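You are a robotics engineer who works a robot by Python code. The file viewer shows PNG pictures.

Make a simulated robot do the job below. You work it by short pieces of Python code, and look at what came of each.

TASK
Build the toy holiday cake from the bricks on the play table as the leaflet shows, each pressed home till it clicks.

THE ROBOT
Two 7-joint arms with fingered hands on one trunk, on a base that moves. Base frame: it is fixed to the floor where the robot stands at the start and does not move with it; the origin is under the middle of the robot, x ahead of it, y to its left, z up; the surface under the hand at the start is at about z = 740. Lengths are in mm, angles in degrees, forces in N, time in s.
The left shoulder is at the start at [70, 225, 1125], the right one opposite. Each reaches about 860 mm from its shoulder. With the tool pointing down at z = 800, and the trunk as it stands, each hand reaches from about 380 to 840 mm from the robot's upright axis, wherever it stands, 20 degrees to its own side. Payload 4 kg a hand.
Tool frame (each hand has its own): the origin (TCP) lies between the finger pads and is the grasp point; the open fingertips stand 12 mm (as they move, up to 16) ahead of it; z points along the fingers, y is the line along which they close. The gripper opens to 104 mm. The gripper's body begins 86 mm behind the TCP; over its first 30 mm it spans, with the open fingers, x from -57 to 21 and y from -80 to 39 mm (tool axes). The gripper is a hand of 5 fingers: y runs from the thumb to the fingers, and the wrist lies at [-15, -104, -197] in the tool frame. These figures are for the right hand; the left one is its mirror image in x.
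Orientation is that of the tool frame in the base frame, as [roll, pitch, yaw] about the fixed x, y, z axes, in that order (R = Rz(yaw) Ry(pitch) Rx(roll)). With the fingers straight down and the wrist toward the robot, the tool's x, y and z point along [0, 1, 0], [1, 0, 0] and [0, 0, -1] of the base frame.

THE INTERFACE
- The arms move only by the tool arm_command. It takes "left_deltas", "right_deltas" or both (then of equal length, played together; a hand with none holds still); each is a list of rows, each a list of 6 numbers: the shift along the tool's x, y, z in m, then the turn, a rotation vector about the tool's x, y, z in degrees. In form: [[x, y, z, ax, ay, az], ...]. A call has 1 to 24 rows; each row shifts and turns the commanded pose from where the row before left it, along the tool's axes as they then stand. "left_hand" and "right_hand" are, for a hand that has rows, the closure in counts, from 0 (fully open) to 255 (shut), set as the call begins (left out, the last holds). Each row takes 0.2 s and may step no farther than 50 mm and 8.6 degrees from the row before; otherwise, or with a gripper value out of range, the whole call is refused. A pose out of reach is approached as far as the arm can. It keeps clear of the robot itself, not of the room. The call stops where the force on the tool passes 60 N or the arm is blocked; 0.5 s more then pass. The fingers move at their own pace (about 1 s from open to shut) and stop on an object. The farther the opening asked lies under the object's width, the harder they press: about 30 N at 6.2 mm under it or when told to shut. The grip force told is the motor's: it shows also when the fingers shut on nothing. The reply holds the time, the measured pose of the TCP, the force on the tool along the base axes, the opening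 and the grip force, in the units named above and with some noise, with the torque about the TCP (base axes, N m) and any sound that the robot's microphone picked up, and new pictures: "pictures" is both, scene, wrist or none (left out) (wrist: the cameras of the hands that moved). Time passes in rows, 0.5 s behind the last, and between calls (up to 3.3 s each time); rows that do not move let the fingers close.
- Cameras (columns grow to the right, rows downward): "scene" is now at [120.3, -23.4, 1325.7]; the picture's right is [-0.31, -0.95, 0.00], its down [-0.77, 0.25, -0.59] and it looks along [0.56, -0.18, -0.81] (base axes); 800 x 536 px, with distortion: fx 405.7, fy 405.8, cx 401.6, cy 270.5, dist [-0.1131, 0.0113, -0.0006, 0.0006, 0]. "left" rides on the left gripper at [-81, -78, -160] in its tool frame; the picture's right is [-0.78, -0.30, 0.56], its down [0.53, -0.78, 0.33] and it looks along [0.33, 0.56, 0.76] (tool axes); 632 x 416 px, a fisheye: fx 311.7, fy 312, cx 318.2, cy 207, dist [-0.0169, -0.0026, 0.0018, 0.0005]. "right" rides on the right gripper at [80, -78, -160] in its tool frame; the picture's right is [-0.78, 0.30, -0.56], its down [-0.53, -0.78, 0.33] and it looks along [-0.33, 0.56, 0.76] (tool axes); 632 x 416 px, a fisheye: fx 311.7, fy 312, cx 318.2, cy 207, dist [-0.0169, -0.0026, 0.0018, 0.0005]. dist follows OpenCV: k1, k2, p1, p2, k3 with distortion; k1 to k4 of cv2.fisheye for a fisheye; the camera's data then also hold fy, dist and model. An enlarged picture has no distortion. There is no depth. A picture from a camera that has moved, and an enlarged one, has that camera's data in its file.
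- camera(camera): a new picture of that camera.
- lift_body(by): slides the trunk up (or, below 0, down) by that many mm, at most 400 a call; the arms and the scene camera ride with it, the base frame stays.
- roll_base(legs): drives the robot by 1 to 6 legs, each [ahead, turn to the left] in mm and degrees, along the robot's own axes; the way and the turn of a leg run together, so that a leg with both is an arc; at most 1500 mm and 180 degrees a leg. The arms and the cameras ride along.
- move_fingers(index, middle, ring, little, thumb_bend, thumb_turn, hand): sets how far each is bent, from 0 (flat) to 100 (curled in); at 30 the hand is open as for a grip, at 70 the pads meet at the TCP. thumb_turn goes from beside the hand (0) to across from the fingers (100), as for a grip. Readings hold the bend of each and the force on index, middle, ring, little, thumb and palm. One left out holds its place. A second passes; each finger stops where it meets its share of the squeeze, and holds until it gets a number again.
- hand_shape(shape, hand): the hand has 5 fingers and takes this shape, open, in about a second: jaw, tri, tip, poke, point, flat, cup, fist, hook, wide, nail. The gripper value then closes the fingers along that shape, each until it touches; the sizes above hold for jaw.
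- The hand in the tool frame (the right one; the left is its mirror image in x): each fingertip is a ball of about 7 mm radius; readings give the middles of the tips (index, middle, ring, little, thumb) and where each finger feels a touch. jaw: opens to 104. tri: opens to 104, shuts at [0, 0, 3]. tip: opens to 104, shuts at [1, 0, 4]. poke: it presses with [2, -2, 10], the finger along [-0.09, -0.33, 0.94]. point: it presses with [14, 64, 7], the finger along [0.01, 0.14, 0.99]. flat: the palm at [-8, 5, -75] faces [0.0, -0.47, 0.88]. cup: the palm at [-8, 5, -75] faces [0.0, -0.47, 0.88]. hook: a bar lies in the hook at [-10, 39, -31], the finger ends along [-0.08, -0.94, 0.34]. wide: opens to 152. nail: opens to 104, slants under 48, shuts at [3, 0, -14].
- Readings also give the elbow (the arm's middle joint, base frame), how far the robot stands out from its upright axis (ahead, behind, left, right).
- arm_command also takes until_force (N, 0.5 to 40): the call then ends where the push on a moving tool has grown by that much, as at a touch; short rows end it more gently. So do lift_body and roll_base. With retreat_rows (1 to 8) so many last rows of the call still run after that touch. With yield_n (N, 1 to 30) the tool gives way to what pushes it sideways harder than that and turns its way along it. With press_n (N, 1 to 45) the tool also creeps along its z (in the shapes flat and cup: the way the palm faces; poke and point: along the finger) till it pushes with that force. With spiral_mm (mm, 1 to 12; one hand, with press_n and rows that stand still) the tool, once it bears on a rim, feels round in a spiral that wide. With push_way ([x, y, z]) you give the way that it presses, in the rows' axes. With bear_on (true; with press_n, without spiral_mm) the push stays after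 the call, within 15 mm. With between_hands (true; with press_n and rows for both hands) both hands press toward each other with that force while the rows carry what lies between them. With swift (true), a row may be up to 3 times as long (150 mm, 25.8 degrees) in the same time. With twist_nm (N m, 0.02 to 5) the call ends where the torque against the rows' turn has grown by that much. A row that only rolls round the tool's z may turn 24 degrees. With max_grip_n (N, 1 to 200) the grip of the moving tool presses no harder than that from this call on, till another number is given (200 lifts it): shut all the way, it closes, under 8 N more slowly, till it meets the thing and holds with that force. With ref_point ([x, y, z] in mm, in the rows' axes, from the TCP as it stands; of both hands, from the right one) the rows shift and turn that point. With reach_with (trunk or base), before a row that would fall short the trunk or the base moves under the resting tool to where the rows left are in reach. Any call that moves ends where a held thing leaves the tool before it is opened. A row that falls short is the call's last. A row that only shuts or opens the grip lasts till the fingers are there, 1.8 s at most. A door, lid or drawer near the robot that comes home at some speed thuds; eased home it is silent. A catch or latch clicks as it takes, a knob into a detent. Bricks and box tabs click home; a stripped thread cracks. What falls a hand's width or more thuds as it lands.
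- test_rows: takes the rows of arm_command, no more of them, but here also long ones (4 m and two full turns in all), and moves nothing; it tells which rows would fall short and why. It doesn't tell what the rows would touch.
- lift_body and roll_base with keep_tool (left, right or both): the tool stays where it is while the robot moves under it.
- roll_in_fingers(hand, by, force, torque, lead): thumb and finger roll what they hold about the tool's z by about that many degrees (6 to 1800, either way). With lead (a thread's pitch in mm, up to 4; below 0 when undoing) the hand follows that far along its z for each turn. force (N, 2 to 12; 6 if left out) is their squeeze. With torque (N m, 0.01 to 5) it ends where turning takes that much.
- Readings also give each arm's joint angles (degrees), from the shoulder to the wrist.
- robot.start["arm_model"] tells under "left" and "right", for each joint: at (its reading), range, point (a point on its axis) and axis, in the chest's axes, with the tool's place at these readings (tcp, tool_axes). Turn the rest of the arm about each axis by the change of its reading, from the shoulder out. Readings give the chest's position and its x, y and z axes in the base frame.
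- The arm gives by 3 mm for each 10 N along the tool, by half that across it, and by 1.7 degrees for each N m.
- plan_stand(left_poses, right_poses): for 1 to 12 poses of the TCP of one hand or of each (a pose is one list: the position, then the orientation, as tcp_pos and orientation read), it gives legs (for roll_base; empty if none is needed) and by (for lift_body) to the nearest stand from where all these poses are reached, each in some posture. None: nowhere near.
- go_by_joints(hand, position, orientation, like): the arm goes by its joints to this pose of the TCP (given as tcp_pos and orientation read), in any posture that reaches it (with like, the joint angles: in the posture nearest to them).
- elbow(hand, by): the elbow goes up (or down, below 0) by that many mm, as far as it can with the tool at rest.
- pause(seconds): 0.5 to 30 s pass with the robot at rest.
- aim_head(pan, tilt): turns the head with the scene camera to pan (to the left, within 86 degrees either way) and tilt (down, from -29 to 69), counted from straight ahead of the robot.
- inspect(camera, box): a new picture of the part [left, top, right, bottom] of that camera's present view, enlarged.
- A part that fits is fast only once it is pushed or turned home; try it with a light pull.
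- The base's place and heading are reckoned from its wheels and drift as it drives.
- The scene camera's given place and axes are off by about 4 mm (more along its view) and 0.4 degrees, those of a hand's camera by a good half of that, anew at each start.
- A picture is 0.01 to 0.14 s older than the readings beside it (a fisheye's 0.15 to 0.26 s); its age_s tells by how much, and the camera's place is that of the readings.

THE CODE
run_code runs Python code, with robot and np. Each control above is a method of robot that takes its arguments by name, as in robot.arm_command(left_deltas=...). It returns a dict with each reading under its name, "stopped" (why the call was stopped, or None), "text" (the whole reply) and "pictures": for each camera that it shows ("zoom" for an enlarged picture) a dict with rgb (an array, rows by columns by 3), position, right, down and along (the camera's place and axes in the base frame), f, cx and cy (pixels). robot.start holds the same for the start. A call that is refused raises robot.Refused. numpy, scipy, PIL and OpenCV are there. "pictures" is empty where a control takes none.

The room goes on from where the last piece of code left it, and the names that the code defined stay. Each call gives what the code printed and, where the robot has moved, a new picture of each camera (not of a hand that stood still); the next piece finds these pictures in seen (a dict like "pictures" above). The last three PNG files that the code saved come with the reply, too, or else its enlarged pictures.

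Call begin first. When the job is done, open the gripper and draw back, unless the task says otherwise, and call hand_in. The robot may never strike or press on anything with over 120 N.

Request:
begin()

```text
The code runs in /workdir/runs/start0.
clock: 0.0
left_tcp_pos: [507.8, 126.4, 974.9]
left_orientation: [180.0, 0.0, 89.9]
left_wrist_force: [-0.5, -0.9, 0.6]
left_ft_torque: [0.03, -0.01, 0.0]
left_grip_width: 103.9
left_grip_force: 0.0
left_shape: jaw
left_bend: [30.0, 30.0, 30.0, 30.0, 30.0, 97.0]
left_finger forces: [0.1, 0.0, 0.0, 0.0, 0.0, 0.1]
left_fingertips: [[-6.3, 58.2, 2.0], [10.6, 58.5, 3.6], [28.6, 60.0, 0.6], [42.8, 57.4, -19.4], [0.2, -59.0, 2.0]]
left_joint angles: [55.6, 26.9, -39.4, 121.9, 36.1, -115.1, 52.6]
left_elbow: [326.6, 364.2, 969.1]
right_tcp_pos: [440.6, -300.8, 1060.5]
right_orientation: [-180.0, 0.1, 89.9]
right_wrist_force: [0.7, -0.7, -0.6]
right_ft_torque: [-0.01, 0.0, -0.01]
right_grip_width: 103.6
right_grip_force: 0.0
right_shape: jaw
right_bend: [30.0, 30.0, 30.0, 30.0, 30.0, 97.0]
right_finger forces: [0.1, 0.0, 0.1, 0.0, 0.0, 0.0]
right_fingertips: [[5.9, 58.6, 2.7], [-11.6, 59.0, 4.4], [-27.8, 58.8, -0.6], [-42.5, 57.0, -19.1], [0.2, -59.5, 2.0]]
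right_joint angles: [-1.5, 121.9, 15.1, 129.2, 93.7, -53.6, 53.0]
right_elbow: [95.0, -500.8, 1302.7]
trunk travel left (down, up): [-620.0, 320.0]
robot x, y, heading: [1.3, 0.4, 0.1]
stands out: [583.0, 270.0, 439.0, 584.0]
chest position: [0.1, -0.2, 1125.0]
chest axes: [[1.0, 0.0, -0.0002], [0.0, 1.0, 0.0001], [0.0002, -0.0001, 1.0]]
head pan, tilt: [-18.3, 53.9]
at 0 s; pictures: scene, right, left
```

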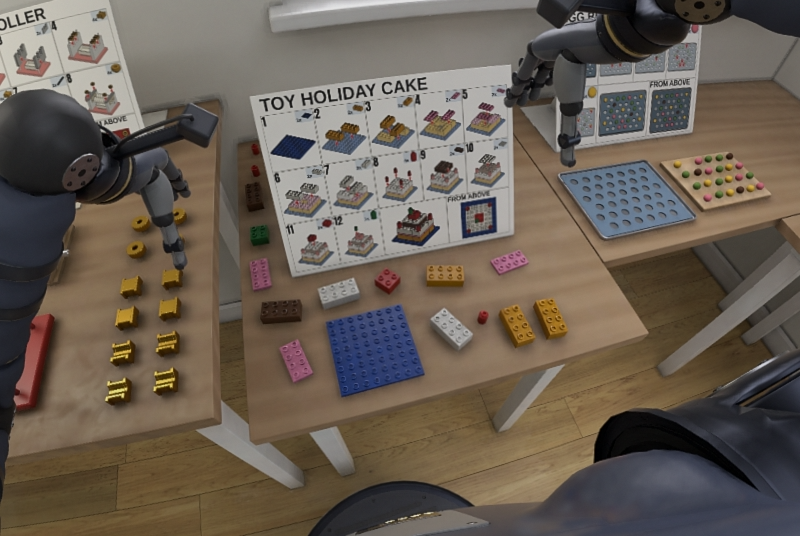

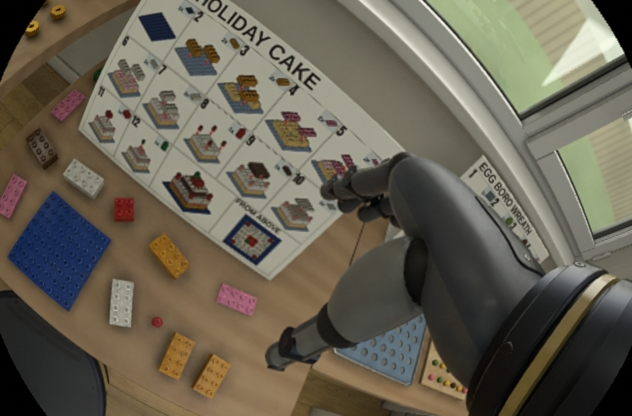

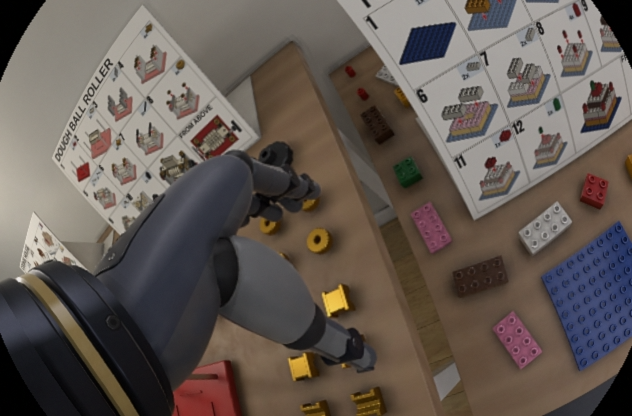

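```python
import numpy as np, time
from PIL import Image
print(robot.start.keys())
print(robot.start['arm_model'])
def save(p,name):
    Image.fromarray(np.asarray(p['rgb']).astype(np.uint8)).save(name)
r=robot.inspect(camera='scene',box=[245,55,525,285])
print(r['text'])
print({k:(v if k!='rgb' else v.shape) for k,v in r['pictures']['zoom'].items()})
save(r['pictures']['zoom'],'a.png')
```

```text
dict_keys(['stopped', 'text', 'clock', 'left_tcp_pos', 'left_orientation', 'left_wrist_force', 'left_ft_torque', 'left_grip_width', 'left_grip_force', 'left_shape', 'left_bend', 'left_finger forces', 'left_fingertips', 'left_joint angles', 'left_elbow', 'right_tcp_pos', 'right_orientation', 'right_wrist_force', 'right_ft_torque', 'right_grip_width', 'right_grip_force', 'right_shape', 'right_bend', 'right_finger forces', 'right_fingertips', 'right_joint angles', 'right_elbow', 'trunk travel left (down, up)', 'robot x, y, heading', 'stands out', 'chest position', 'chest axes', 'head pan, tilt', 'pictures', 'arm_model'])
{'left': {'at': [55.59, 26.89, -39.39, 121.89, 36.12, -115.15, 52.64], 'range': [[-66.0, 170.0], [-23.0, 147.0], [-147.0, 147.0], [2.0, 144.0], [-164.0, 164.0], [-115.0, 115.0], [-172.0, 172.0]], 'point': [[69.8, 155.1, 0.1], [69.8, 225.1, 0.1], [142.7, 269.9, -49.8], [326.1, 363.0, -156.7], [363.9, 293.4, -93.8], [402.5, 141.7, 47.4], [435.6, 141.7, 3.5]], 'axis': [[0.0, -1.0, 0.0001], [0.565, 0.0001, 0.8251], [-0.7359, -0.4523, 0.5039], [-0.0701, -0.6893, -0.721], [-0.1832, 0.7194, -0.67], [-0.6346, -0.607, -0.4783], [-0.6018, -0.0001, 0.7987]], 'slides': [False, False, False, False, False, False, False], 'tcp': [507.0, 126.7, -149.8], 'tool_axes': [[-0.0003, 1.0, 0.0], [1.0, 0.0003, 0.0], [0.0, 0.0, -1.0]]}, 'right': {'at': [-1.46, 121.92, 15.14, 129.19, 93.66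, -53.65, 52.98], 'range': [[-66.0, 170.0], [-23.0, 147.0], [-147.0, 147.0], [2.0, 144.0], [-164.0, 164.0], [-115.0, 115.0], [-172.0, 172.0]], 'point': [[69.8, -154.9, 0.1], [69.8, -224.9, 0.1], [71.2, -308.9, 52.4], [93.7, -502.2, 178.5], [179.9, -449.8, 171.2], [336.7, -314.2, 133.0], [369.8, -314.2, 89.1]], 'axis': [[0.0, -1.0, 0.0001], [-0.9997, 0.0, 0.0254], [0.0134, -0.8487, 0.5287], [-0.2402, 0.5105, 0.8256], [0.7438, 0.6433, -0.1813], [0.6378, -0.602, 0.4805], [0.6019, 0.0003, -0.7985]], 'slides': [False, False, False, False, False, False, False], 'tcp': [441.2, -299.1, -64.3], 'tool_axes': [[-0.0003, 1.0, 0.0002], [1.0, 0.0003, 0.0002], [0.0002, 0.0002, -1.0]]}}
2.22 times; it has an f, cx and cy of its own
{'position': array([ 120.3,  -23.4, 1325.7]), 'right': array([-0.3144, -0.9493,  0.    ]), 'down': array([-0.7676,  0.2542, -0.5884]), 'along': array([ 0.5586, -0.185 , -0.8086]), 'f': 901.9, 'cx': 440.2, 'cy': 504.6, 'age_s': 0.035, 'rgb': (538, 800, 3)}
at 0 s; pictures: a.png
```

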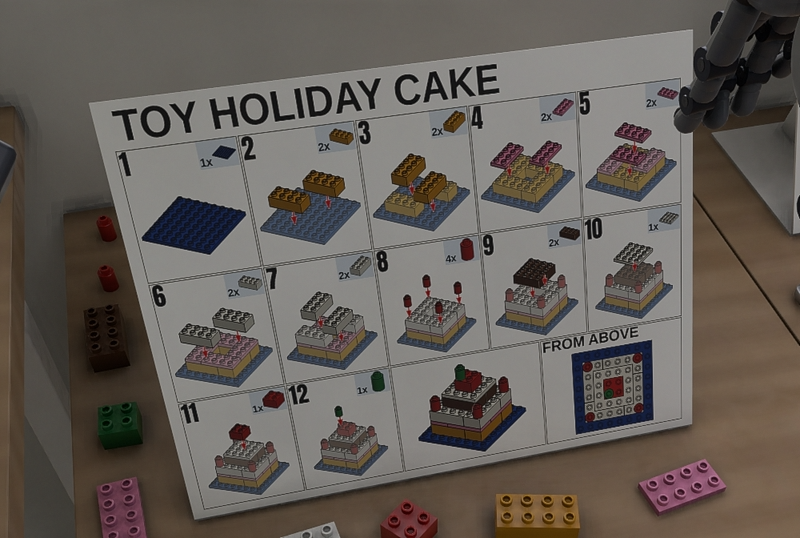

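```python
for i,b in enumerate([[255,95,375,175],[360,85,480,165],[420,85,520,160]]):
    r=robot.inspect(camera='scene',box=b)
    print(r['text'])
    save(r['pictures']['zoom'],f'a{i}.png')
```

```text
6.24 times; it has an f, cx and cy of its own
6.37 times; it has an f, cx and cy of its own
6.69 times; it has an f, cx and cy of its own
at 0 s; pictures: a0.png, a1.png, a2.png
```

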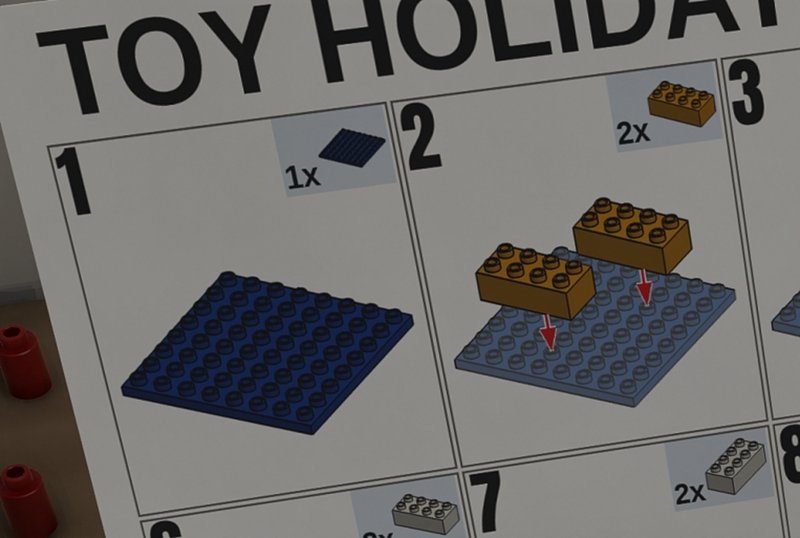

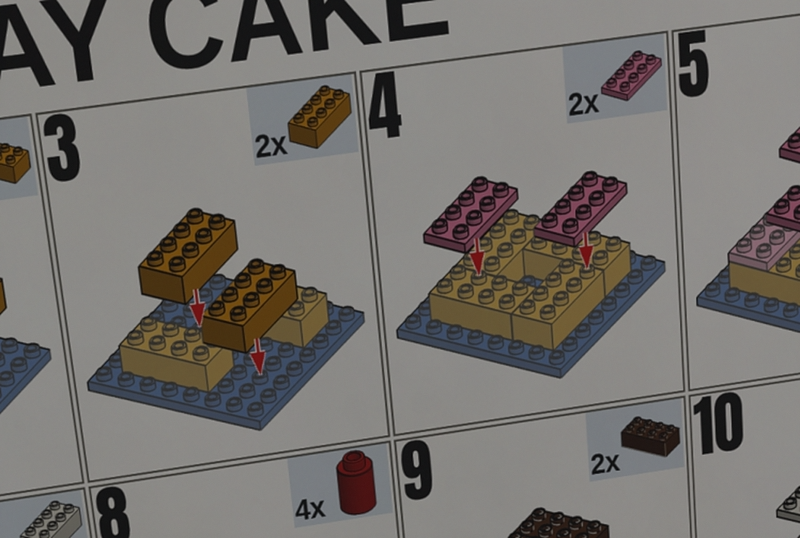

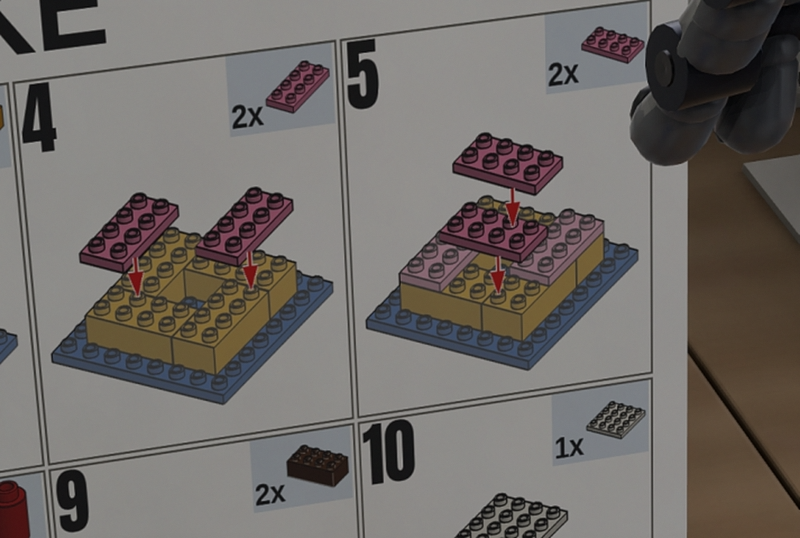

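```python
for i,b in enumerate([[268,150,378,225],[370,140,470,210],[425,130,525,200]]):
    r=robot.inspect(camera='scene',box=b)
    print(r['text'])
    save(r['pictures']['zoom'],f'a{i}.png')
```

```text
6.91 times; it has an f, cx and cy of its own
7.50 times; it has an f, cx and cy of its own
7.35 times; it has an f, cx and cy of its own
at 0 s; pictures: a0.png, a1.png, a2.png
```

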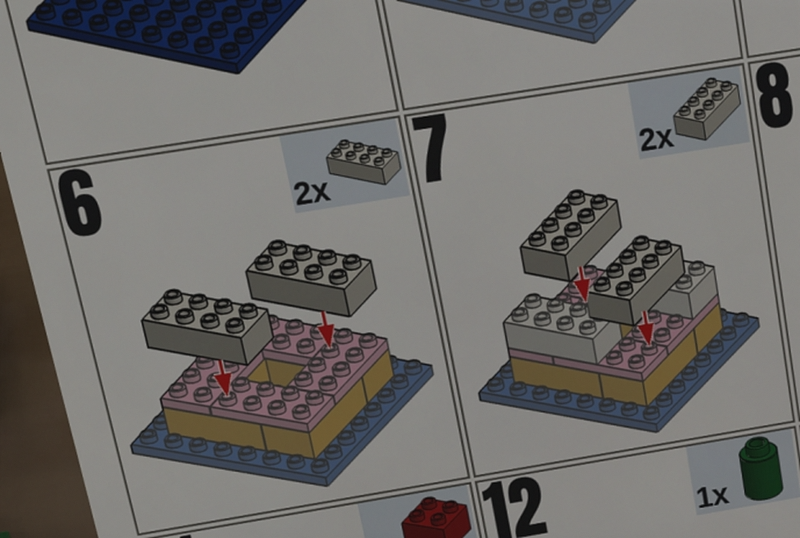

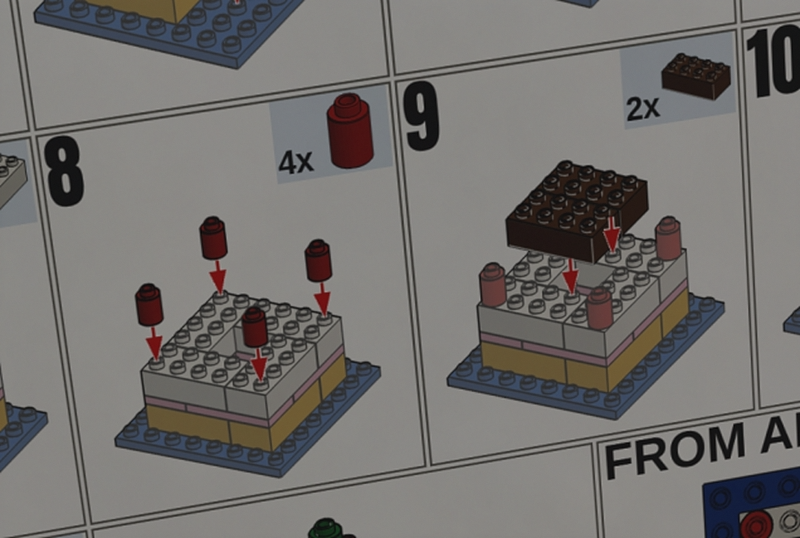

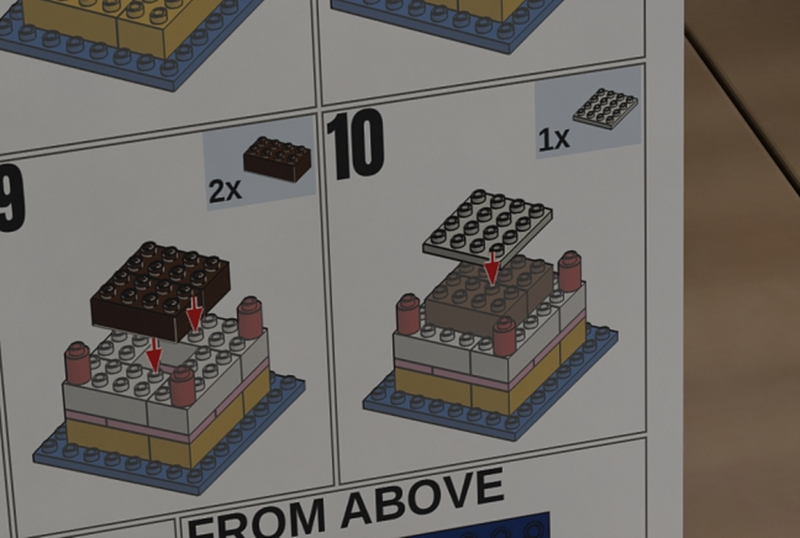

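```python
for i,b in enumerate([[280,205,385,275],[370,190,460,255],[435,180,525,245]]):
    r=robot.inspect(camera='scene',box=b)
    print(r['text'])
    save(r['pictures']['zoom'],f'a{i}.png')
```

```text
7.50 times; it has an f, cx and cy of its own
8.21 times; it has an f, cx and cy of its own
8.10 times; it has an f, cx and cy of its own
at 0 s; pictures: a0.png, a1.png, a2.png
```

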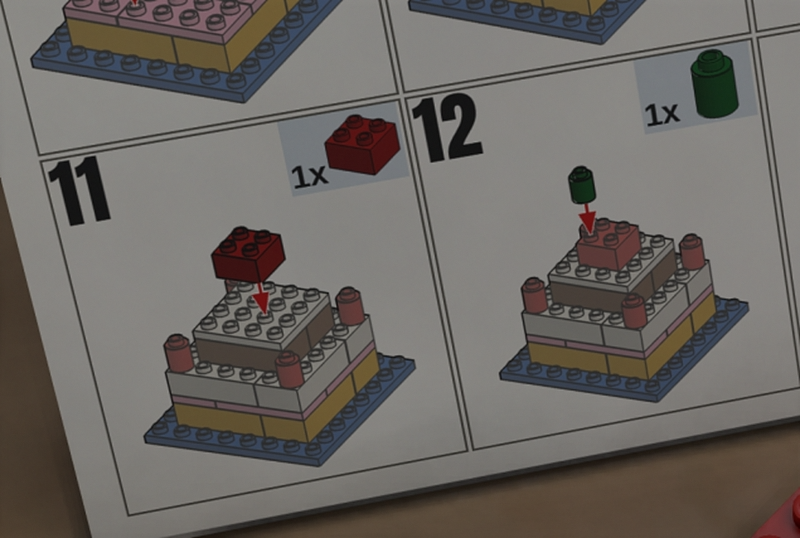

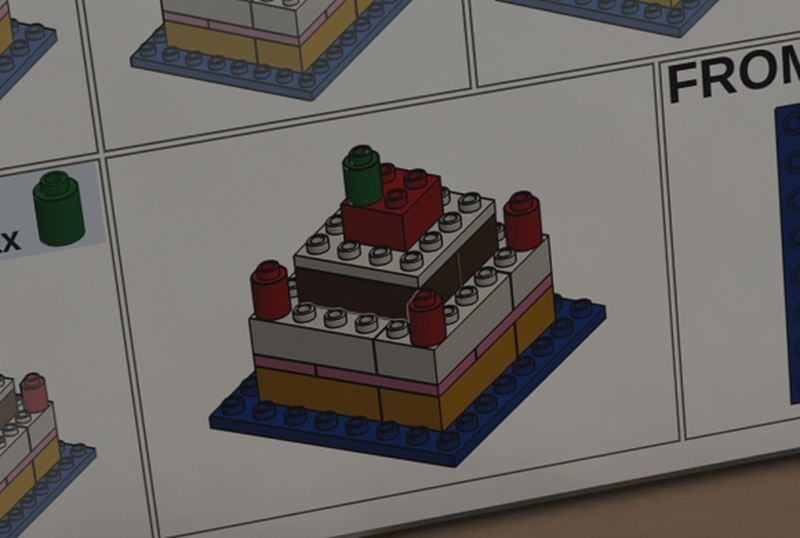

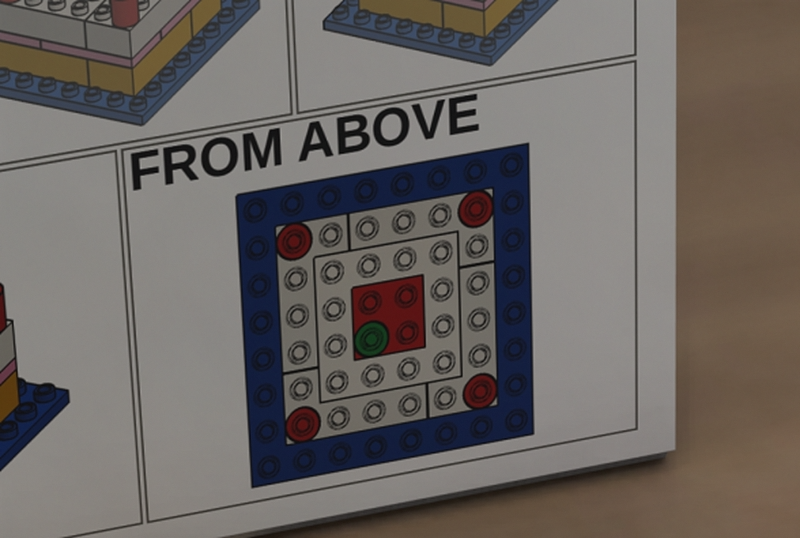

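```python
for i,(c,b) in enumerate([('scene',[230,230,450,410]),('scene',[410,220,650,380]),('left',[320,30,480,200])]):
    r=robot.inspect(camera=c,box=b)
    print(r['text'])
    save(r['pictures']['zoom'],f'a{i}.png')
    print({k:(v if k!='rgb' else v.shape) for k,v in r['pictures']['zoom'].items()})
for c in robot.start['pictures']:
    print(c,{k:(v if k!='rgb' else v.shape) for k,v in robot.start['pictures'][c].items()})
```

```text
2.89 times; it has an f, cx and cy of its own
{'position': array([ 120.3,  -23.4, 1325.7]), 'right': array([-0.3144, -0.9493,  0.    ]), 'down': array([-0.7676,  0.2542, -0.5884]), 'along': array([ 0.5586, -0.185 , -0.8086]), 'f': 1171.8, 'cx': 586.1, 'cy': 119.5, 'age_s': 0.035, 'rgb': (538, 800, 3)}
3.15 times; it has an f, cx and cy of its own
{'position': array([ 120.3,  -23.4, 1325.7]), 'right': array([-0.3144, -0.9493,  0.    ]), 'down': array([-0.7676,  0.2542, -0.5884]), 'along': array([ 0.5586, -0.185 , -0.8086]), 'f': 1278.2, 'cx': -26.4, 'cy': 169.5, 'age_s': 0.035, 'rgb': (538, 800, 3)}
2.88 times; it has an f, cx and cy of its own
{'position': array([ 429. ,   45.7, 1135.6]), 'right': array([-0.2959, -0.7762, -0.5567]), 'down': array([-0.777 ,  0.5347, -0.3323]), 'along': array([ 0.5555,  0.3342, -0.7614]), 'f': 898.7, 'cx': 14.9, 'cy': 651.9, 'age_s': 0.183, 'rgb': (632, 632, 3)}
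scene {'position': array([ 120.3,  -23.4, 1325.7]), 'right': array([-0.3144, -0.9493,  0.    ]), 'down': array([-0.7676,  0.2542, -0.5884]), 'along': array([ 0.5586, -0.185 , -0.8086]), 'f': 405.7, 'cx': 401.6, 'cy': 270.5, 'fy': 405.8, 'dist': array([-0.1131,  0.0113, -0.0006,  0.0006,  0.    ]), 'model': 'radial', 'age_s': 0.035, 'rgb': (536, 800, 3)}
right {'position': array([ 362.6, -218.1, 1219.3]), 'right': array([ 0.2971, -0.7769,  0.5552]), 'down': array([-0.7769, -0.5346, -0.3324]), 'along': array([ 0.5551, -0.3326, -0.7624]), 'f': 311.7, 'cx': 318.2, 'cy': 207.0, 'fy': 312.0, 'dist': array([-0.0169, -0.0026,  0.0018,  0.0005]), 'model': 'fisheye', 'age_s': 0.225, 'rgb': (416, 632, 3)}
left {'position': array([ 429. ,   45.7, 1135.6]), 'right': array([-0.2959, -0.7762, -0.5567]), 'down': array([-0.777 ,  0.5347, -0.3323]), 'along': array([ 0.5555,  0.3342, -0.7614]), 'f': 311.7, 'cx': 318.2, 'cy': 207.0, 'fy': 312.0, 'dist': array([-0.0169, -0.0026,  0.0018,  0.0005]), 'model': 'fisheye', 'age_s': 0.183, 'rgb': (416, 632, 3)}
at 0 s; pictures: a0.png, a1.png, a2.png
```

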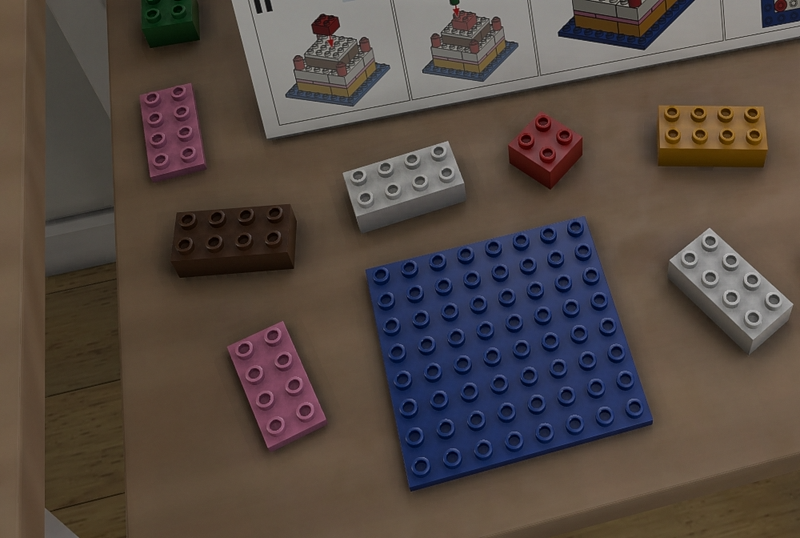

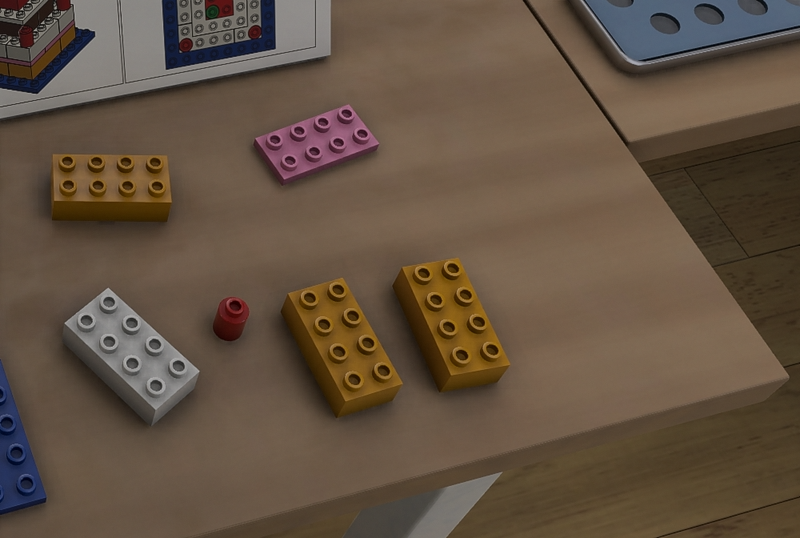

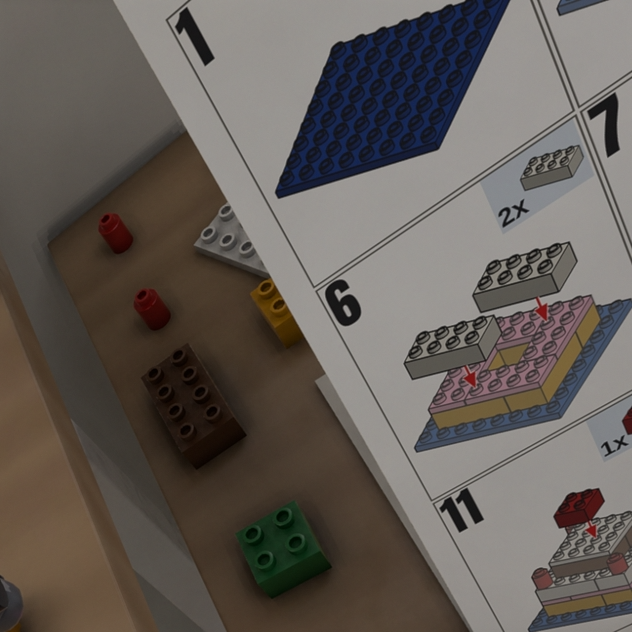

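```python
import cv2
from scipy.spatial.transform import Rotation as Rot
from scipy.optimize import least_squares
def camR(p): return np.array([p['right'],p['down'],p['along']],float)
def proj(p,X):
    X=np.asarray(X,float); sh=X.shape
    Y=(X.reshape(-1,3)-p['position'])@camR(p).T
    x=Y[:,0]/Y[:,2]; y=Y[:,1]/Y[:,2]
    m=p.get('model'); fy=p.get('fy',p['f'])
    if m=='fisheye':
        r=np.hypot(Y[:,0],Y[:,1]); th=np.arctan2(r,Y[:,2]); k=p['dist']
        td=th*(1+k[0]*th**2+k[1]*th**4+k[2]*th**6+k[3]*th**8)
        x=Y[:,0]/np.maximum(r,1e-9)*td; y=Y[:,1]/np.maximum(r,1e-9)*td
    elif m=='radial':
        k=p['dist']; r2=x*x+y*y; s=1+k[0]*r2+k[1]*r2*r2+k[4]*r2**3
        x,y=x*s+2*k[2]*x*y+k[3]*(r2+2*x*x), y*s+k[2]*(r2+2*y*y)+2*k[3]*x*y
    return np.stack([x*p['f']+p['cx'],y*fy+p['cy']],-1).reshape(sh[:-1]+(2,))
def ray(p,uv):
    uv=np.asarray(uv,float).reshape(-1,1,2)
    K=np.array([[p['f'],0,p['cx']],[0,p.get('fy',p['f']),p['cy']],[0,0,1.]])
    m=p.get('model')
    if m=='fisheye': n=cv2.fisheye.undistortPoints(uv,K,np.array(p['dist'],float))
    elif m=='radial': n=cv2.undistortPointsIter(uv,K,np.array(p['dist'],float),None,None,(3,50,1e-9))
    else: n=(uv-[p['cx'],p['cy']])/p['f']
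    n=n.reshape(-1,2); d=np.c_[n,np.ones(len(n))]@camR(p)
    return d/np.linalg.norm(d,axis=1,keepdims=True)
def onz(p,uv,z):
    d=ray(p,uv); t=(z-p['position'][2])/d[:,2]
    return np.squeeze(p['position']+d*t[:,None])
def tri(obs):
    A=np.zeros((3,3));b=np.zeros(3)
    for p,uv in obs:
        d=ray(p,uv)[0]; M=np.eye(3)-np.outer(d,d); A+=M; b+=M@p['position']
    X=np.linalg.solve(A,b)
    return X,[np.round(proj(p,X)-uv,1) for p,uv in obs]
np.set_printoptions(precision=2,suppress=True,linewidth=160)
S=robot.start['pictures']['scene'];L=robot.start['pictures']['left'];Rr=robot.start['pictures']['right']
print('plate corners',onz(S,[[326,321],[401,304],[425,373],[341,395]],746))
print('table',onz(S,[[253,443],[648,335],[239,143],[515,135]],740))
print('leaflet bottom',onz(S,[[293,277],[514,235]],740))
print('plate FR',tri([(S,[425,373]),(Rr,[68,309])]),tri([(S,[401,304]),(Rr,[111,241]),(L,[621,223])]))
print('leaflet BL',tri([(S,[293,277]),(L,[476,217]),(Rr,[79,129])]))
print('leaflet BR',tri([(S,[514,235]),(Rr,[270,279])]))
print('leaflet TR',tri([(S,[512,65]),(Rr,[405,150])]))
print(onz(L,[[350,71],[363,94],[378,120],[406,170],[385,75],[400,95]],750))
```

```text
plate corners [[ 462.89   -7.07  746.  ]
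 [ 455.48 -133.35  746.  ]
 [ 328.89 -129.5   746.  ]
 [ 335.04   -1.2   746.  ]]
table [[ 306.06  135.05  740.  ]
 [ 269.06 -505.78  740.  ]
 [1008.52   95.3   740.  ]
 [ 824.18 -546.19  740.  ]]
leaflet bottom [[ 572.08   30.63  740.  ]
 [ 537.07 -389.39  740.  ]]
plate FR (array([ 324.2 , -128.75,  756.25]), [array([0.9, 0.4]), array([-0.4, -1.1])]) (array([ 441.39, -134.86,  765.83]), [array([3.6, 0.4]), array([-2.5, -1.7]), array([-1.7, -1.3])])
leaflet BL (array([555.33,  22.36, 760.56]), [array([ 3.7, -0.6]), array([-3.1,  1.4]), array([-1. , -0.7])])
leaflet BR (array([ 526.91, -384.44,  752.07]), [array([1.6, 0.3]), array([-0.9, -1.6])])
leaflet TR (array([ 673.19, -396.34, 1008.69]), [array([0.6, 0.6]), array([ 0.1, -1.1])])
[[942.55  44.49 750.  ]
 [862.47  51.92 750.  ]
 [787.78  57.42 750.  ]
 [675.61  64.28 750.  ]
 [869.83  -2.71 750.  ]
 [805.71   1.08 750.  ]]
at 0 s; pictures: none, as the robot has not moved
```

```python
ST={'r':robot.start}
def upd(r):
    ST['r']=r; return r
def Rof(o): return Rot.from_euler('xyz',o,degrees=True).as_matrix()
def pose(h,r=None):
    r=r or ST['r']; return np.array(r[h+'_tcp_pos'],float),Rof(r[h+'_orientation'])
r=upd(robot.lift_body(by=300))
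print(r['text'])
r=upd(robot.aim_head(pan=-15,tilt=58))
print(r['text'])
```

```text
clock: 4.2
left_tcp_pos: [507.4, 125.2, 1273.9]
left_orientation: [-179.9, 0.0, 89.9]
left_wrist_force: [0.4, 0.7, -0.3]
left_ft_torque: [-0.01, -0.01, 0.0]
left_grip_width: 103.9
left_grip_force: 0.1
left_shape: jaw
left_bend: [30.0, 30.0, 30.0, 30.0, 30.0, 97.0]
left_finger forces: [0.0, 0.0, 0.1, 0.1, 0.0, 0.0]
left_fingertips: [[-6.3, 58.2, 2.0], [10.6, 58.5, 3.6], [28.6, 60.0, 0.6], [42.8, 57.4, -19.4], [0.2, -59.0, 2.0]]
left_joint angles: [55.5, 26.9, -39.4, 121.9, 36.1, -115.1, 52.7]
left_elbow: [328.4, 364.4, 1266.2]
right_tcp_pos: [441.5, -299.7, 1359.4]
right_orientation: [-180.0, 0.1, 89.9]
right_wrist_force: [-0.2, 0.5, 0.3]
right_ft_torque: [-0.04, -0.04, 0.01]
right_grip_width: 103.6
right_grip_force: 0.0
right_shape: jaw
right_bend: [30.0, 30.0, 30.0, 30.0, 30.0, 97.0]
right_finger forces: [0.0, 0.0, 0.0, 0.0, 0.1, 0.1]
right_fingertips: [[5.9, 58.6, 2.7], [-11.6, 59.0, 4.4], [-27.8, 58.8, -0.6], [-42.5, 57.0, -19.1], [0.2, -59.5, 2.0]]
right_joint angles: [-1.4, 122.0, 14.9, 129.2, 93.7, -53.5, 52.9]
right_elbow: [93.1, -500.6, 1604.5]
trunk travel left (down, up): [-920.0, 20.0]
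robot x, y, heading: [1.3, 0.4, 0.1]
stands out: [583.0, 270.0, 439.0, 584.0]
chest position: [0.4, -0.3, 1425.2]
chest axes: [[1.0, 0.0, -0.0003], [0.0, 1.0, 0.0001], [0.0003, -0.0001, 1.0]]
head pan, tilt: [-18.3, 53.9]
clock: 5.2
left_tcp_pos: [507.7, 127.3, 1274.3]
left_orientation: [180.0, 0.0, 89.9]
left_wrist_force: [-0.1, 0.4, 0.0]
left_ft_torque: [-0.01, -0.02, 0.01]
left_grip_width: 103.9
left_grip_force: 0.1
left_shape: jaw
left_bend: [30.0, 30.0, 30.0, 30.0, 30.0, 97.0]
left_finger forces: [0.0, 0.0, 0.0, 0.0, 0.1, 0.1]
left_fingertips: [[-6.3, 58.2, 2.0], [10.6, 58.5, 3.6], [28.6, 60.0, 0.6], [42.8, 57.4, -19.4], [0.2, -59.0, 2.0]]
left_joint angles: [55.6, 26.9, -39.4, 121.9, 36.1, -115.2, 52.6]
left_elbow: [326.5, 361.9, 1270.3]
right_tcp_pos: [441.1, -300.1, 1360.8]
right_orientation: [-180.0, 0.1, 89.9]
right_wrist_force: [0.7, -0.2, 0.5]
right_ft_torque: [0.0, 0.0, 0.03]
right_grip_width: 103.6
right_grip_force: 0.1
right_shape: jaw
right_bend: [30.0, 30.0, 30.0, 30.0, 30.0, 97.0]
right_finger forces: [0.1, 0.0, 0.0, 0.1, 0.1, 0.0]
right_fingertips: [[5.9, 58.6, 2.7], [-11.6, 59.0, 4.4], [-27.8, 58.8, -0.6], [-42.5, 57.0, -19.1], [0.2, -59.5, 2.0]]
right_joint angles: [-1.3, 122.0, 15.0, 129.1, 93.8, -53.5, 52.8]
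right_elbow: [93.1, -500.6, 1604.5]
trunk travel left (down, up): [-920.0, 20.0]
robot x, y, heading: [1.3, 0.4, 0.1]
stands out: [583.0, 270.0, 439.0, 583.0]
chest position: [0.2, -0.2, 1425.1]
chest axes: [[1.0, 0.0, -0.0001], [0.0, 1.0, 0.0001], [0.0001, -0.0001, 1.0]]
head pan, tilt: [-15.0, 58.0]
at 5 s; pictures: scene, right, left
```

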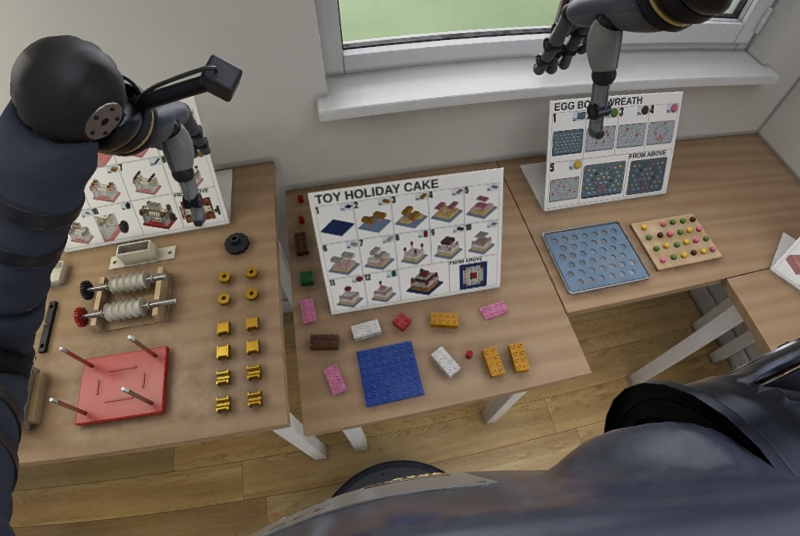

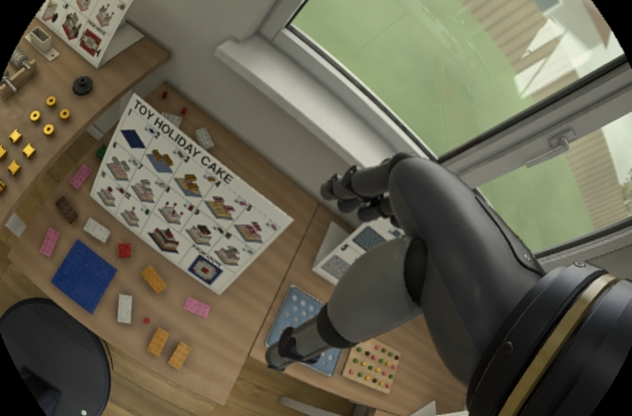

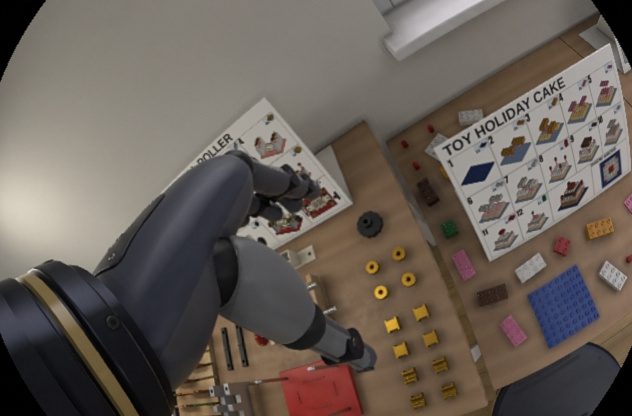

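```python
S2,L2,R2=seen['scene'],seen['left'],seen['right']
print('sill corner top',tri([(S2,[318,99]),(L2,[385,42]),(R2,[215,47])]))
print('sill corner bot',tri([(S2,[320,120]),(L2,[398,59])]))
print('leaflet TL',tri([(S2,[307,181]),(L2,[433,148]),(R2,[133,92]),(S,[251,96])]))
print('leaflet TR',tri([(S2,[504,168]),(L2,[610,44]),(R2,[293,218]),(S,[512,65])]))
print('leaflet BL',tri([(S2,[329,316]),(L2,[489,260]),(R2,[90,194]),(S,[293,277])]))
print('leaflet BR',tri([(S2,[499,286]),(R2,[221,294]),(S,[514,235]),(Rr,[270,279])]))
print('table FR',tri([(S2,[590,370]),(R2,[222,404]),(S,[648,335])]))

def rows_between(p0,R0,p1,R1,step=30,astep=6,n=None):
    rv=Rot.from_matrix(R0.T@R1).as_rotvec()
    if n is None: n=int(max(1,np.ceil(np.linalg.norm(p1-p0)/step),np.ceil(np.degrees(np.linalg.norm(rv))/astep)))
    rows=[];Rc=R0.copy();dp=(p1-p0)/n
    for i in range(n):
        rows.append(list(Rc.T@dp/1000)+list(np.degrees(rv/n)))
        Rc=Rc@Rot.from_rotvec(rv/n).as_matrix()
    return [[float(v) for v in r] for r in rows]
def down(yaw,tx=0,ty=0):
    # yaw: heading (deg) of the tool's y axis from base x ; tx,ty tilts about tool x,y
    return Rof([180,0,90+yaw])@Rot.from_euler('xy',[tx,ty],degrees=True).as_matrix()
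def eul(R): return [float(v) for v in Rot.from_matrix(R).as_euler('xyz',degrees=True)]
def test(h,p,R,frm=None):
    p0,R0=frm or pose(h)
    rows=rows_between(p0,R0,np.array(p,float),R,n=4)
    return robot.test_rows(**{h+'_deltas':rows})
t=test('left',[720,60,1200],down(-20,0,0)); print(t)
t=test('left',[720,0,1200],down(-40,20,0)); print(t)
```

```text
sill corner top (array([ 909.76,  -45.92, 1073.33]), [array([3.1, 5.6]), array([2.6, 1.7]), array([ 2.6, -8. ])])
sill corner bot (array([ 847.76,  -35.73, 1079.82]), [array([ 0., -0.]), array([-0. ,  0.1])])
leaflet TL (array([ 705.69,   13.18, 1023.47]), [array([ 3.6, 10. ]), array([-4.4, -3.2]), array([ 0.5, -2.2]), array([-0.3, -6.6])])
leaflet TR (array([ 668.34, -393.59, 1017.65]), [array([2.1, 0.9]), array([-3.2, -0.2]), array([-2.,  1.]), array([ 1.6, -3.1])])
leaflet BL (array([557.77,  28.54, 760.41]), [array([ 5.1, -0.8]), array([-4.1,  1.2]), array([-1.6,  0.3]), array([-0. , -0.7])])
leaflet BR (array([ 532.81, -387.84,  744.9 ]), [array([2.8, 1.5]), array([-1.4, -1.4]), array([0.9, 0.1]), array([ 0.2, -3.1])])
table FR (array([ 270.23, -500.49,  750.36]), [array([1.5, 2.8]), array([-0.5, -1.6]), array([ 0.1, -2.5])])
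{'stopped': None, 'text': 'every row is in reach\nleft fingertips at the last pose, as now bent (base frame): [[772.0, 34.0, 1197.0], [779.0, 50.0, 1196.0], [785.0, 66.0, 1200.0], [788.0, 81.0, 1219.0], [664.0, 80.0, 1198.0]]', 'every row is in reach': '', 'left fingertips at the last pose, as now bent (base frame)': [[772.0, 34.0, 1197.0], [779.0, 50.0, 1196.0], [785.0, 66.0, 1200.0], [788.0, 81.0, 1219.0], [664.0, 80.0, 1198.0]], 'pictures': {}}
{'stopped': None, 'text': 'left hand would fall short: row 4 (row 4: the arm is stretched; short by 18.0 mm and 3.0 degrees; no clear posture reaches the last pose from here; it does with the base 100.0 mm ahead and 0.0 to the left; it does with the tool turned by [2.0, -29.0, -7.0] degrees about the base axes; with reach_with the robot looks for a place from which the rows are in reach)\nleft fingertips at the last pose, as now bent (base frame): [[757.0, -39.0, 1178.0], [768.0, -26.0, 1177.0], [781.0, -15.0, 1180.0], [793.0, -6.0, 1199.0], [677.0, 36.0, 1219.0]]', 'left hand would fall short': 'row 4 (row 4: the arm is stretched; short by 18.0 mm and 3.0 degrees; no clear posture reaches the last pose from here; it does with the base 100.0 mm ahead and 0.0 to the left; it does with the tool turned by [2.0, -29.0, -7.0] degrees about the base axes; with reach_with the robot looks for a place from which the rows are in reach)', 'left fingertips at the last pose, as now bent (base frame)': [[757.0, -39.0, 1178.0], [768.0, -26.0, 1177.0], [781.0, -15.0, 1180.0], [793.0, -6.0, 1199.0], [677.0, 36.0, 1219.0]], 'pictures': {}}
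at 5 s; pictures: scene
```

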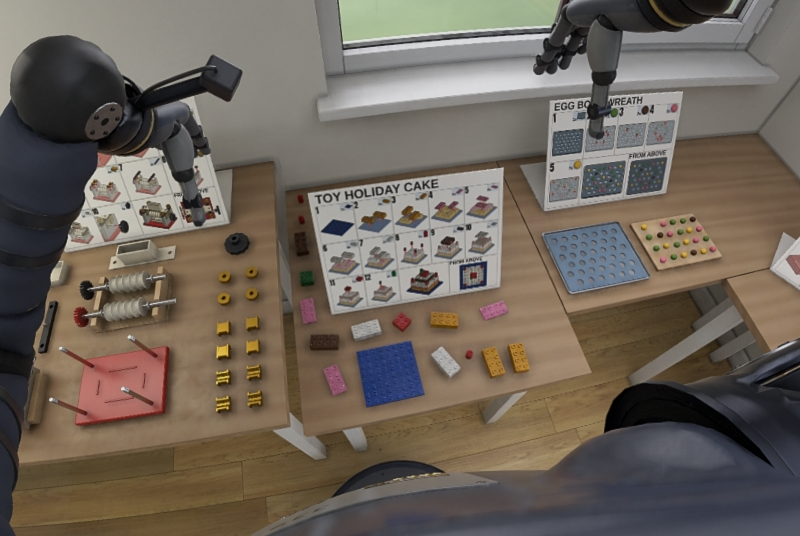

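```python
CMD={h:pose(h) for h in('left','right')}
CMD['left']=(np.array([507.5,126.4,1274.7]),down(-0.1)); CMD['right']=(np.array([441.1,-300,1360.3]),down(-0.1))
def brief(r,h):
    s=f"{h[0]} t={r['clock']} p={r[h+'_tcp_pos']} o={r[h+'_orientation']} F={r[h+'_wrist_force']} w={r[h+'_grip_width']} gf={r[h+'_grip_force']} ff={r[h+'_finger forces']}"
    known=set(robot.start.keys())
    ex={k:v for k,v in r.items() if k not in known}
    if r['stopped']: s+=f" STOP={r['stopped']}"
    if ex: s+=f" {ex}"
    print(s)
def resync(h): CMD[h]=pose(h)
def cmd(h,rows,quiet=False,**kw):
    if 'grip' in kw: kw[h+'_hand']=int(kw.pop('grip'))
    r=upd(robot.arm_command(**{h+'_deltas':rows},**kw))
    if not quiet: brief(r,h)
    return r
def move(h,p=None,R=None,step=30,astep=6,hold=0,quiet=False,**kw):
    p0,R0=CMD[h]
    p=p0.copy() if p is None else np.array(p,float); R=R0 if R is None else R
    rows=rows_between(p0,R0,p,R,step,astep)+[[0.]*6]*hold
    for i in range(0,len(rows),24):
        r=cmd(h,rows[i:i+24],quiet=True,**kw)
        if r['stopped']: break
    pm,Rm=pose(h)
    ea=np.degrees(Rot.from_matrix(Rm.T@R).magnitude())
    if r['stopped'] or np.linalg.norm(pm-p)>6 or ea>2.5:
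        print('!! off target',pm-p,round(ea,1)); resync(h); quiet=False
    else: CMD[h]=(p,R)
    if not quiet: brief(r,h)
    return r
print(test('left',[790,130,1200],down(-30,0,0))['text'])
print(test('left',[760,130,1200],down(-30,0,0))['text'])
r=move('left',[740,130,1200],down(-25))
print(r['left_joint angles'],r['left_elbow'])
```

```text
every row is in reach
left fingertips at the last pose, as now bent (base frame): [[837.0, 96.0, 1197.0], [846.0, 110.0, 1196.0], [855.0, 124.0, 1200.0], [860.0, 139.0, 1219.0], [738.0, 159.0, 1198.0]]
every row is in reach
left fingertips at the last pose, as now bent (base frame): [[807.0, 96.0, 1197.0], [816.0, 110.0, 1196.0], [825.0, 124.0, 1200.0], [830.0, 139.0, 1219.0], [708.0, 159.0, 1198.0]]
l t=7.6 p=[739.8, 128.4, 1202.5] o=[180.0, -0.2, 65.0] F=[0.2, -0.8, 0.5] w=103.9 gf=0.0 ff=[0.0, 0.0, 0.1, 0.0, 0.1, 0.1] {"left joints allow a turn about the tool's z of": [40.0, -90.0]}
[68.8, 16.4, -45.8, 56.7, 49.8, -70.0, 1.0] [374.2, 304.6, 1321.2]
at 8 s; pictures: scene, left
```

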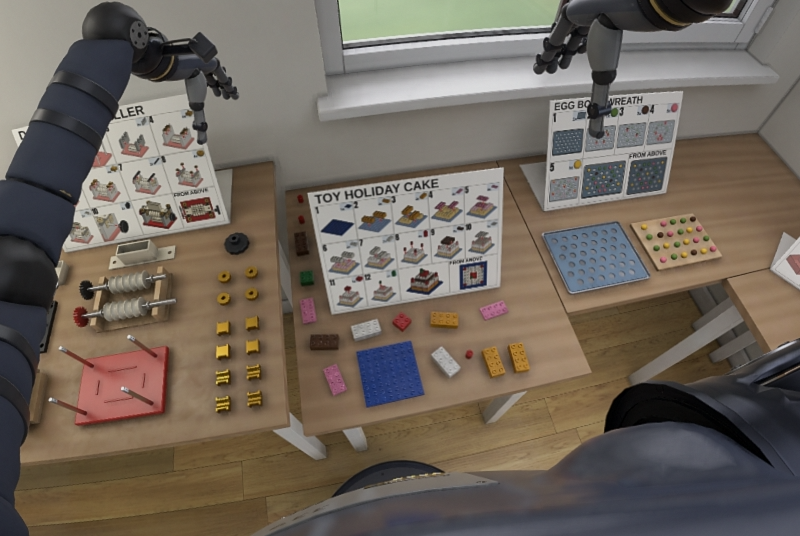

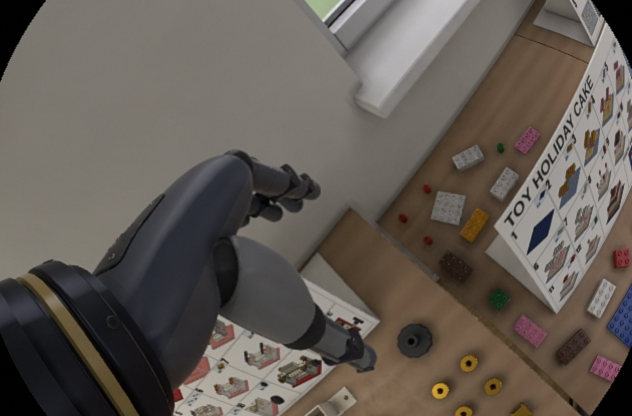

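```python
L3=seen['left'];S3=seen['scene']
r=robot.inspect(camera='left',box=[380,100,590,320]);Z3=r['pictures']['zoom'];save(Z3,'a0.png')
r=robot.inspect(camera='left',box=[300,10,480,140]);Z3b=r['pictures']['zoom'];save(Z3b,'a1.png')
r=robot.inspect(camera='scene',box=[290,60,410,140]);Z3c=r['pictures']['zoom'];save(Z3c,'a2.png')
print(L3['position'],S3['position'])
```

```text
[ 632.6   89.4 1361.8] [ 117.2  -18.3 1619.6]
at 8 s; pictures: a0.png, a1.png, a2.png
```

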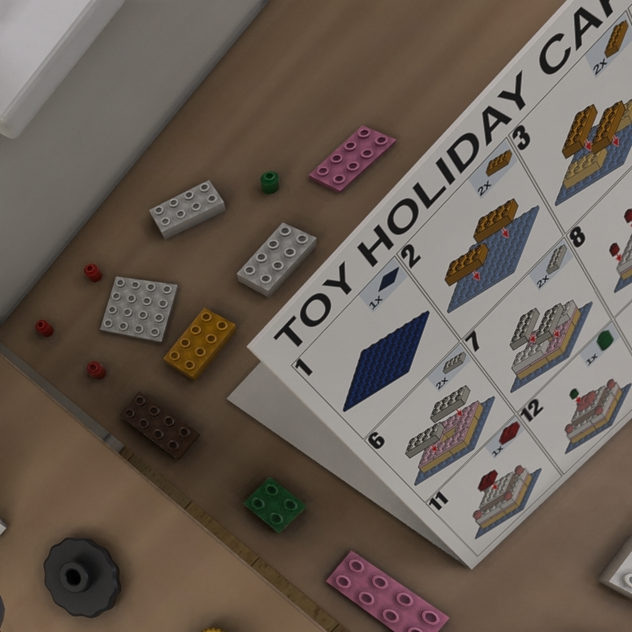

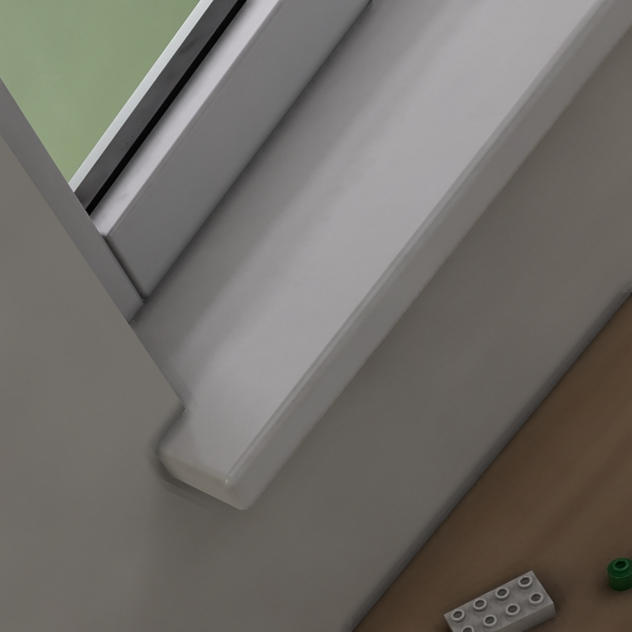

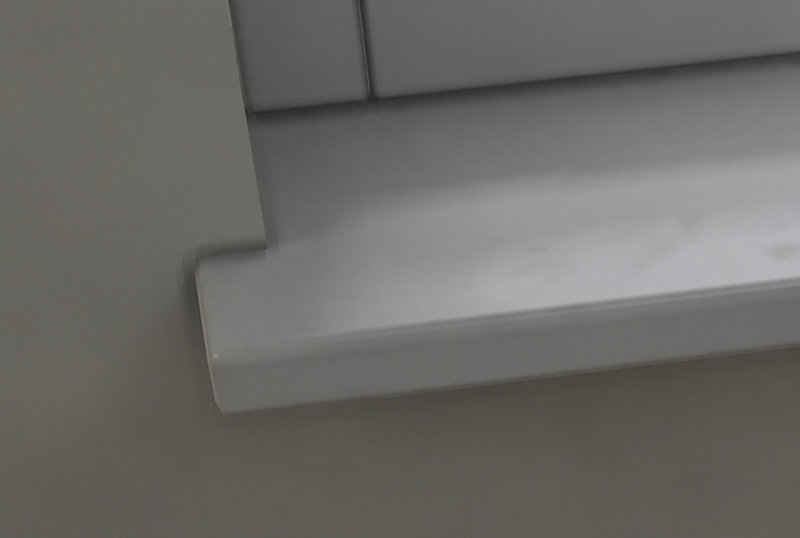

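```python
print('sill front top',tri([(Z3b,[229,482]),(Z3c,[215,357])]))
print('sill front bot',tri([(Z3b,[243,509]),(Z3c,[222,413])]))
print('sill wall top',tri([(Z3b,[164,452]),(Z3c,[198,260])]))
print('reveal',tri([(Z3b,[185,409]),(Z3c,[267,247])]))
print('leaflet TL',tri([(Z3,[248,348]),(S3,[307,193]),(S,[251,96])]))
print('leaflet BL',tri([(Z3,[472,570]),(S3,[329,316]),(S,[293,277])]))
print('stand back',onz(Z3,[228,399],742))
for n,uv,z in [('white',[187,205],760),('white',[277,256],760),('pink',[352,157],747),('green r',[269,177],762),('plate44',[139,307],747),('orange',[200,341],760),('red',[91,268],762),('red',[43,324],762),('red',[95,367],762),('brown',[160,422],760),('green22',[274,501],760)]:
    print(n,onz(Z3,uv,z))
print('wall/table',onz(Z3,[[0,325],[268,0]],740))
for n,uv,z in [('white',[366,328],760),('white',[446,360],760),('pink',[493,309],747),('pink',[334,378],747),('pink',[308,310],747),('orange',[444,318],760),('orange',[493,360],760),('orange',[519,356],760),('red',[470,353],762),('red22',[401,320],760),('brown',[324,341],760)]:
    print(n,onz(S3,uv,z))
```

```text
sill front top (array([ 907.53,  -38.86, 1053.55]), [array([-0.4, -1.4]), array([-0.6,  2. ])])
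sill front bot (array([ 910.21,  -37.8 , 1029.08]), [array([-0.1, -0. ]), array([0.2, 0.1])])
sill wall top (array([ 950.7 ,  -40.13, 1061.18]), [array([-1.5, -4.5]), array([-2. ,  6.5])])
reveal (array([ 960.39,  -66.48, 1056.32]), [array([-1.1, -2.8]), array([-1. ,  4.2])])
leaflet TL (array([ 703.5 ,   17.86, 1017.14]), [array([-2.7, -0.2]), array([1.9, 1.1]), array([-2.2, -1.2])])
leaflet BL (array([555.7 ,  32.88, 763.42]), [array([-2.1,  3.5]), array([ 3.1, -0.3]), array([-2.7, -0.1])])
stand back [745.19  11.28 742.  ]
white [ 883.57 -141.12  760.  ]
white [ 782.69 -126.55  760.  ]
pink [ 786.34 -246.8   747.  ]
green r [ 832.22 -196.3   762.  ]
plate44 [864.16 -24.21 747.  ]
orange [791.37 -20.99 760.  ]
red [928.61 -34.26 762.  ]
red [935.35  47.71 762.  ]
red [857.75  56.15 762.  ]
brown [775.79  65.96 760.  ]
green22 [668.42  67.62 760.  ]
wall/table [[ 992.58   76.02  740.  ]
 [ 959.83 -403.63  740.  ]]
white [506.51 -37.28 760.  ]
white [ 385.59 -191.33  760.  ]
pink [ 481.49 -343.31  747.  ]
pink [413.18  56.65 747.  ]
pink [593.81  87.86 747.  ]
orange [ 484.31 -218.62  760.  ]
orange [ 357.71 -292.13  760.  ]
orange [ 350.54 -352.14  760.  ]
red [ 386.3  -247.66  762.  ]
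red22 [ 505.4  -120.38  760.  ]
brown [499.3   62.17 760.  ]
at 8 s; pictures: none, as the robot has not moved
```

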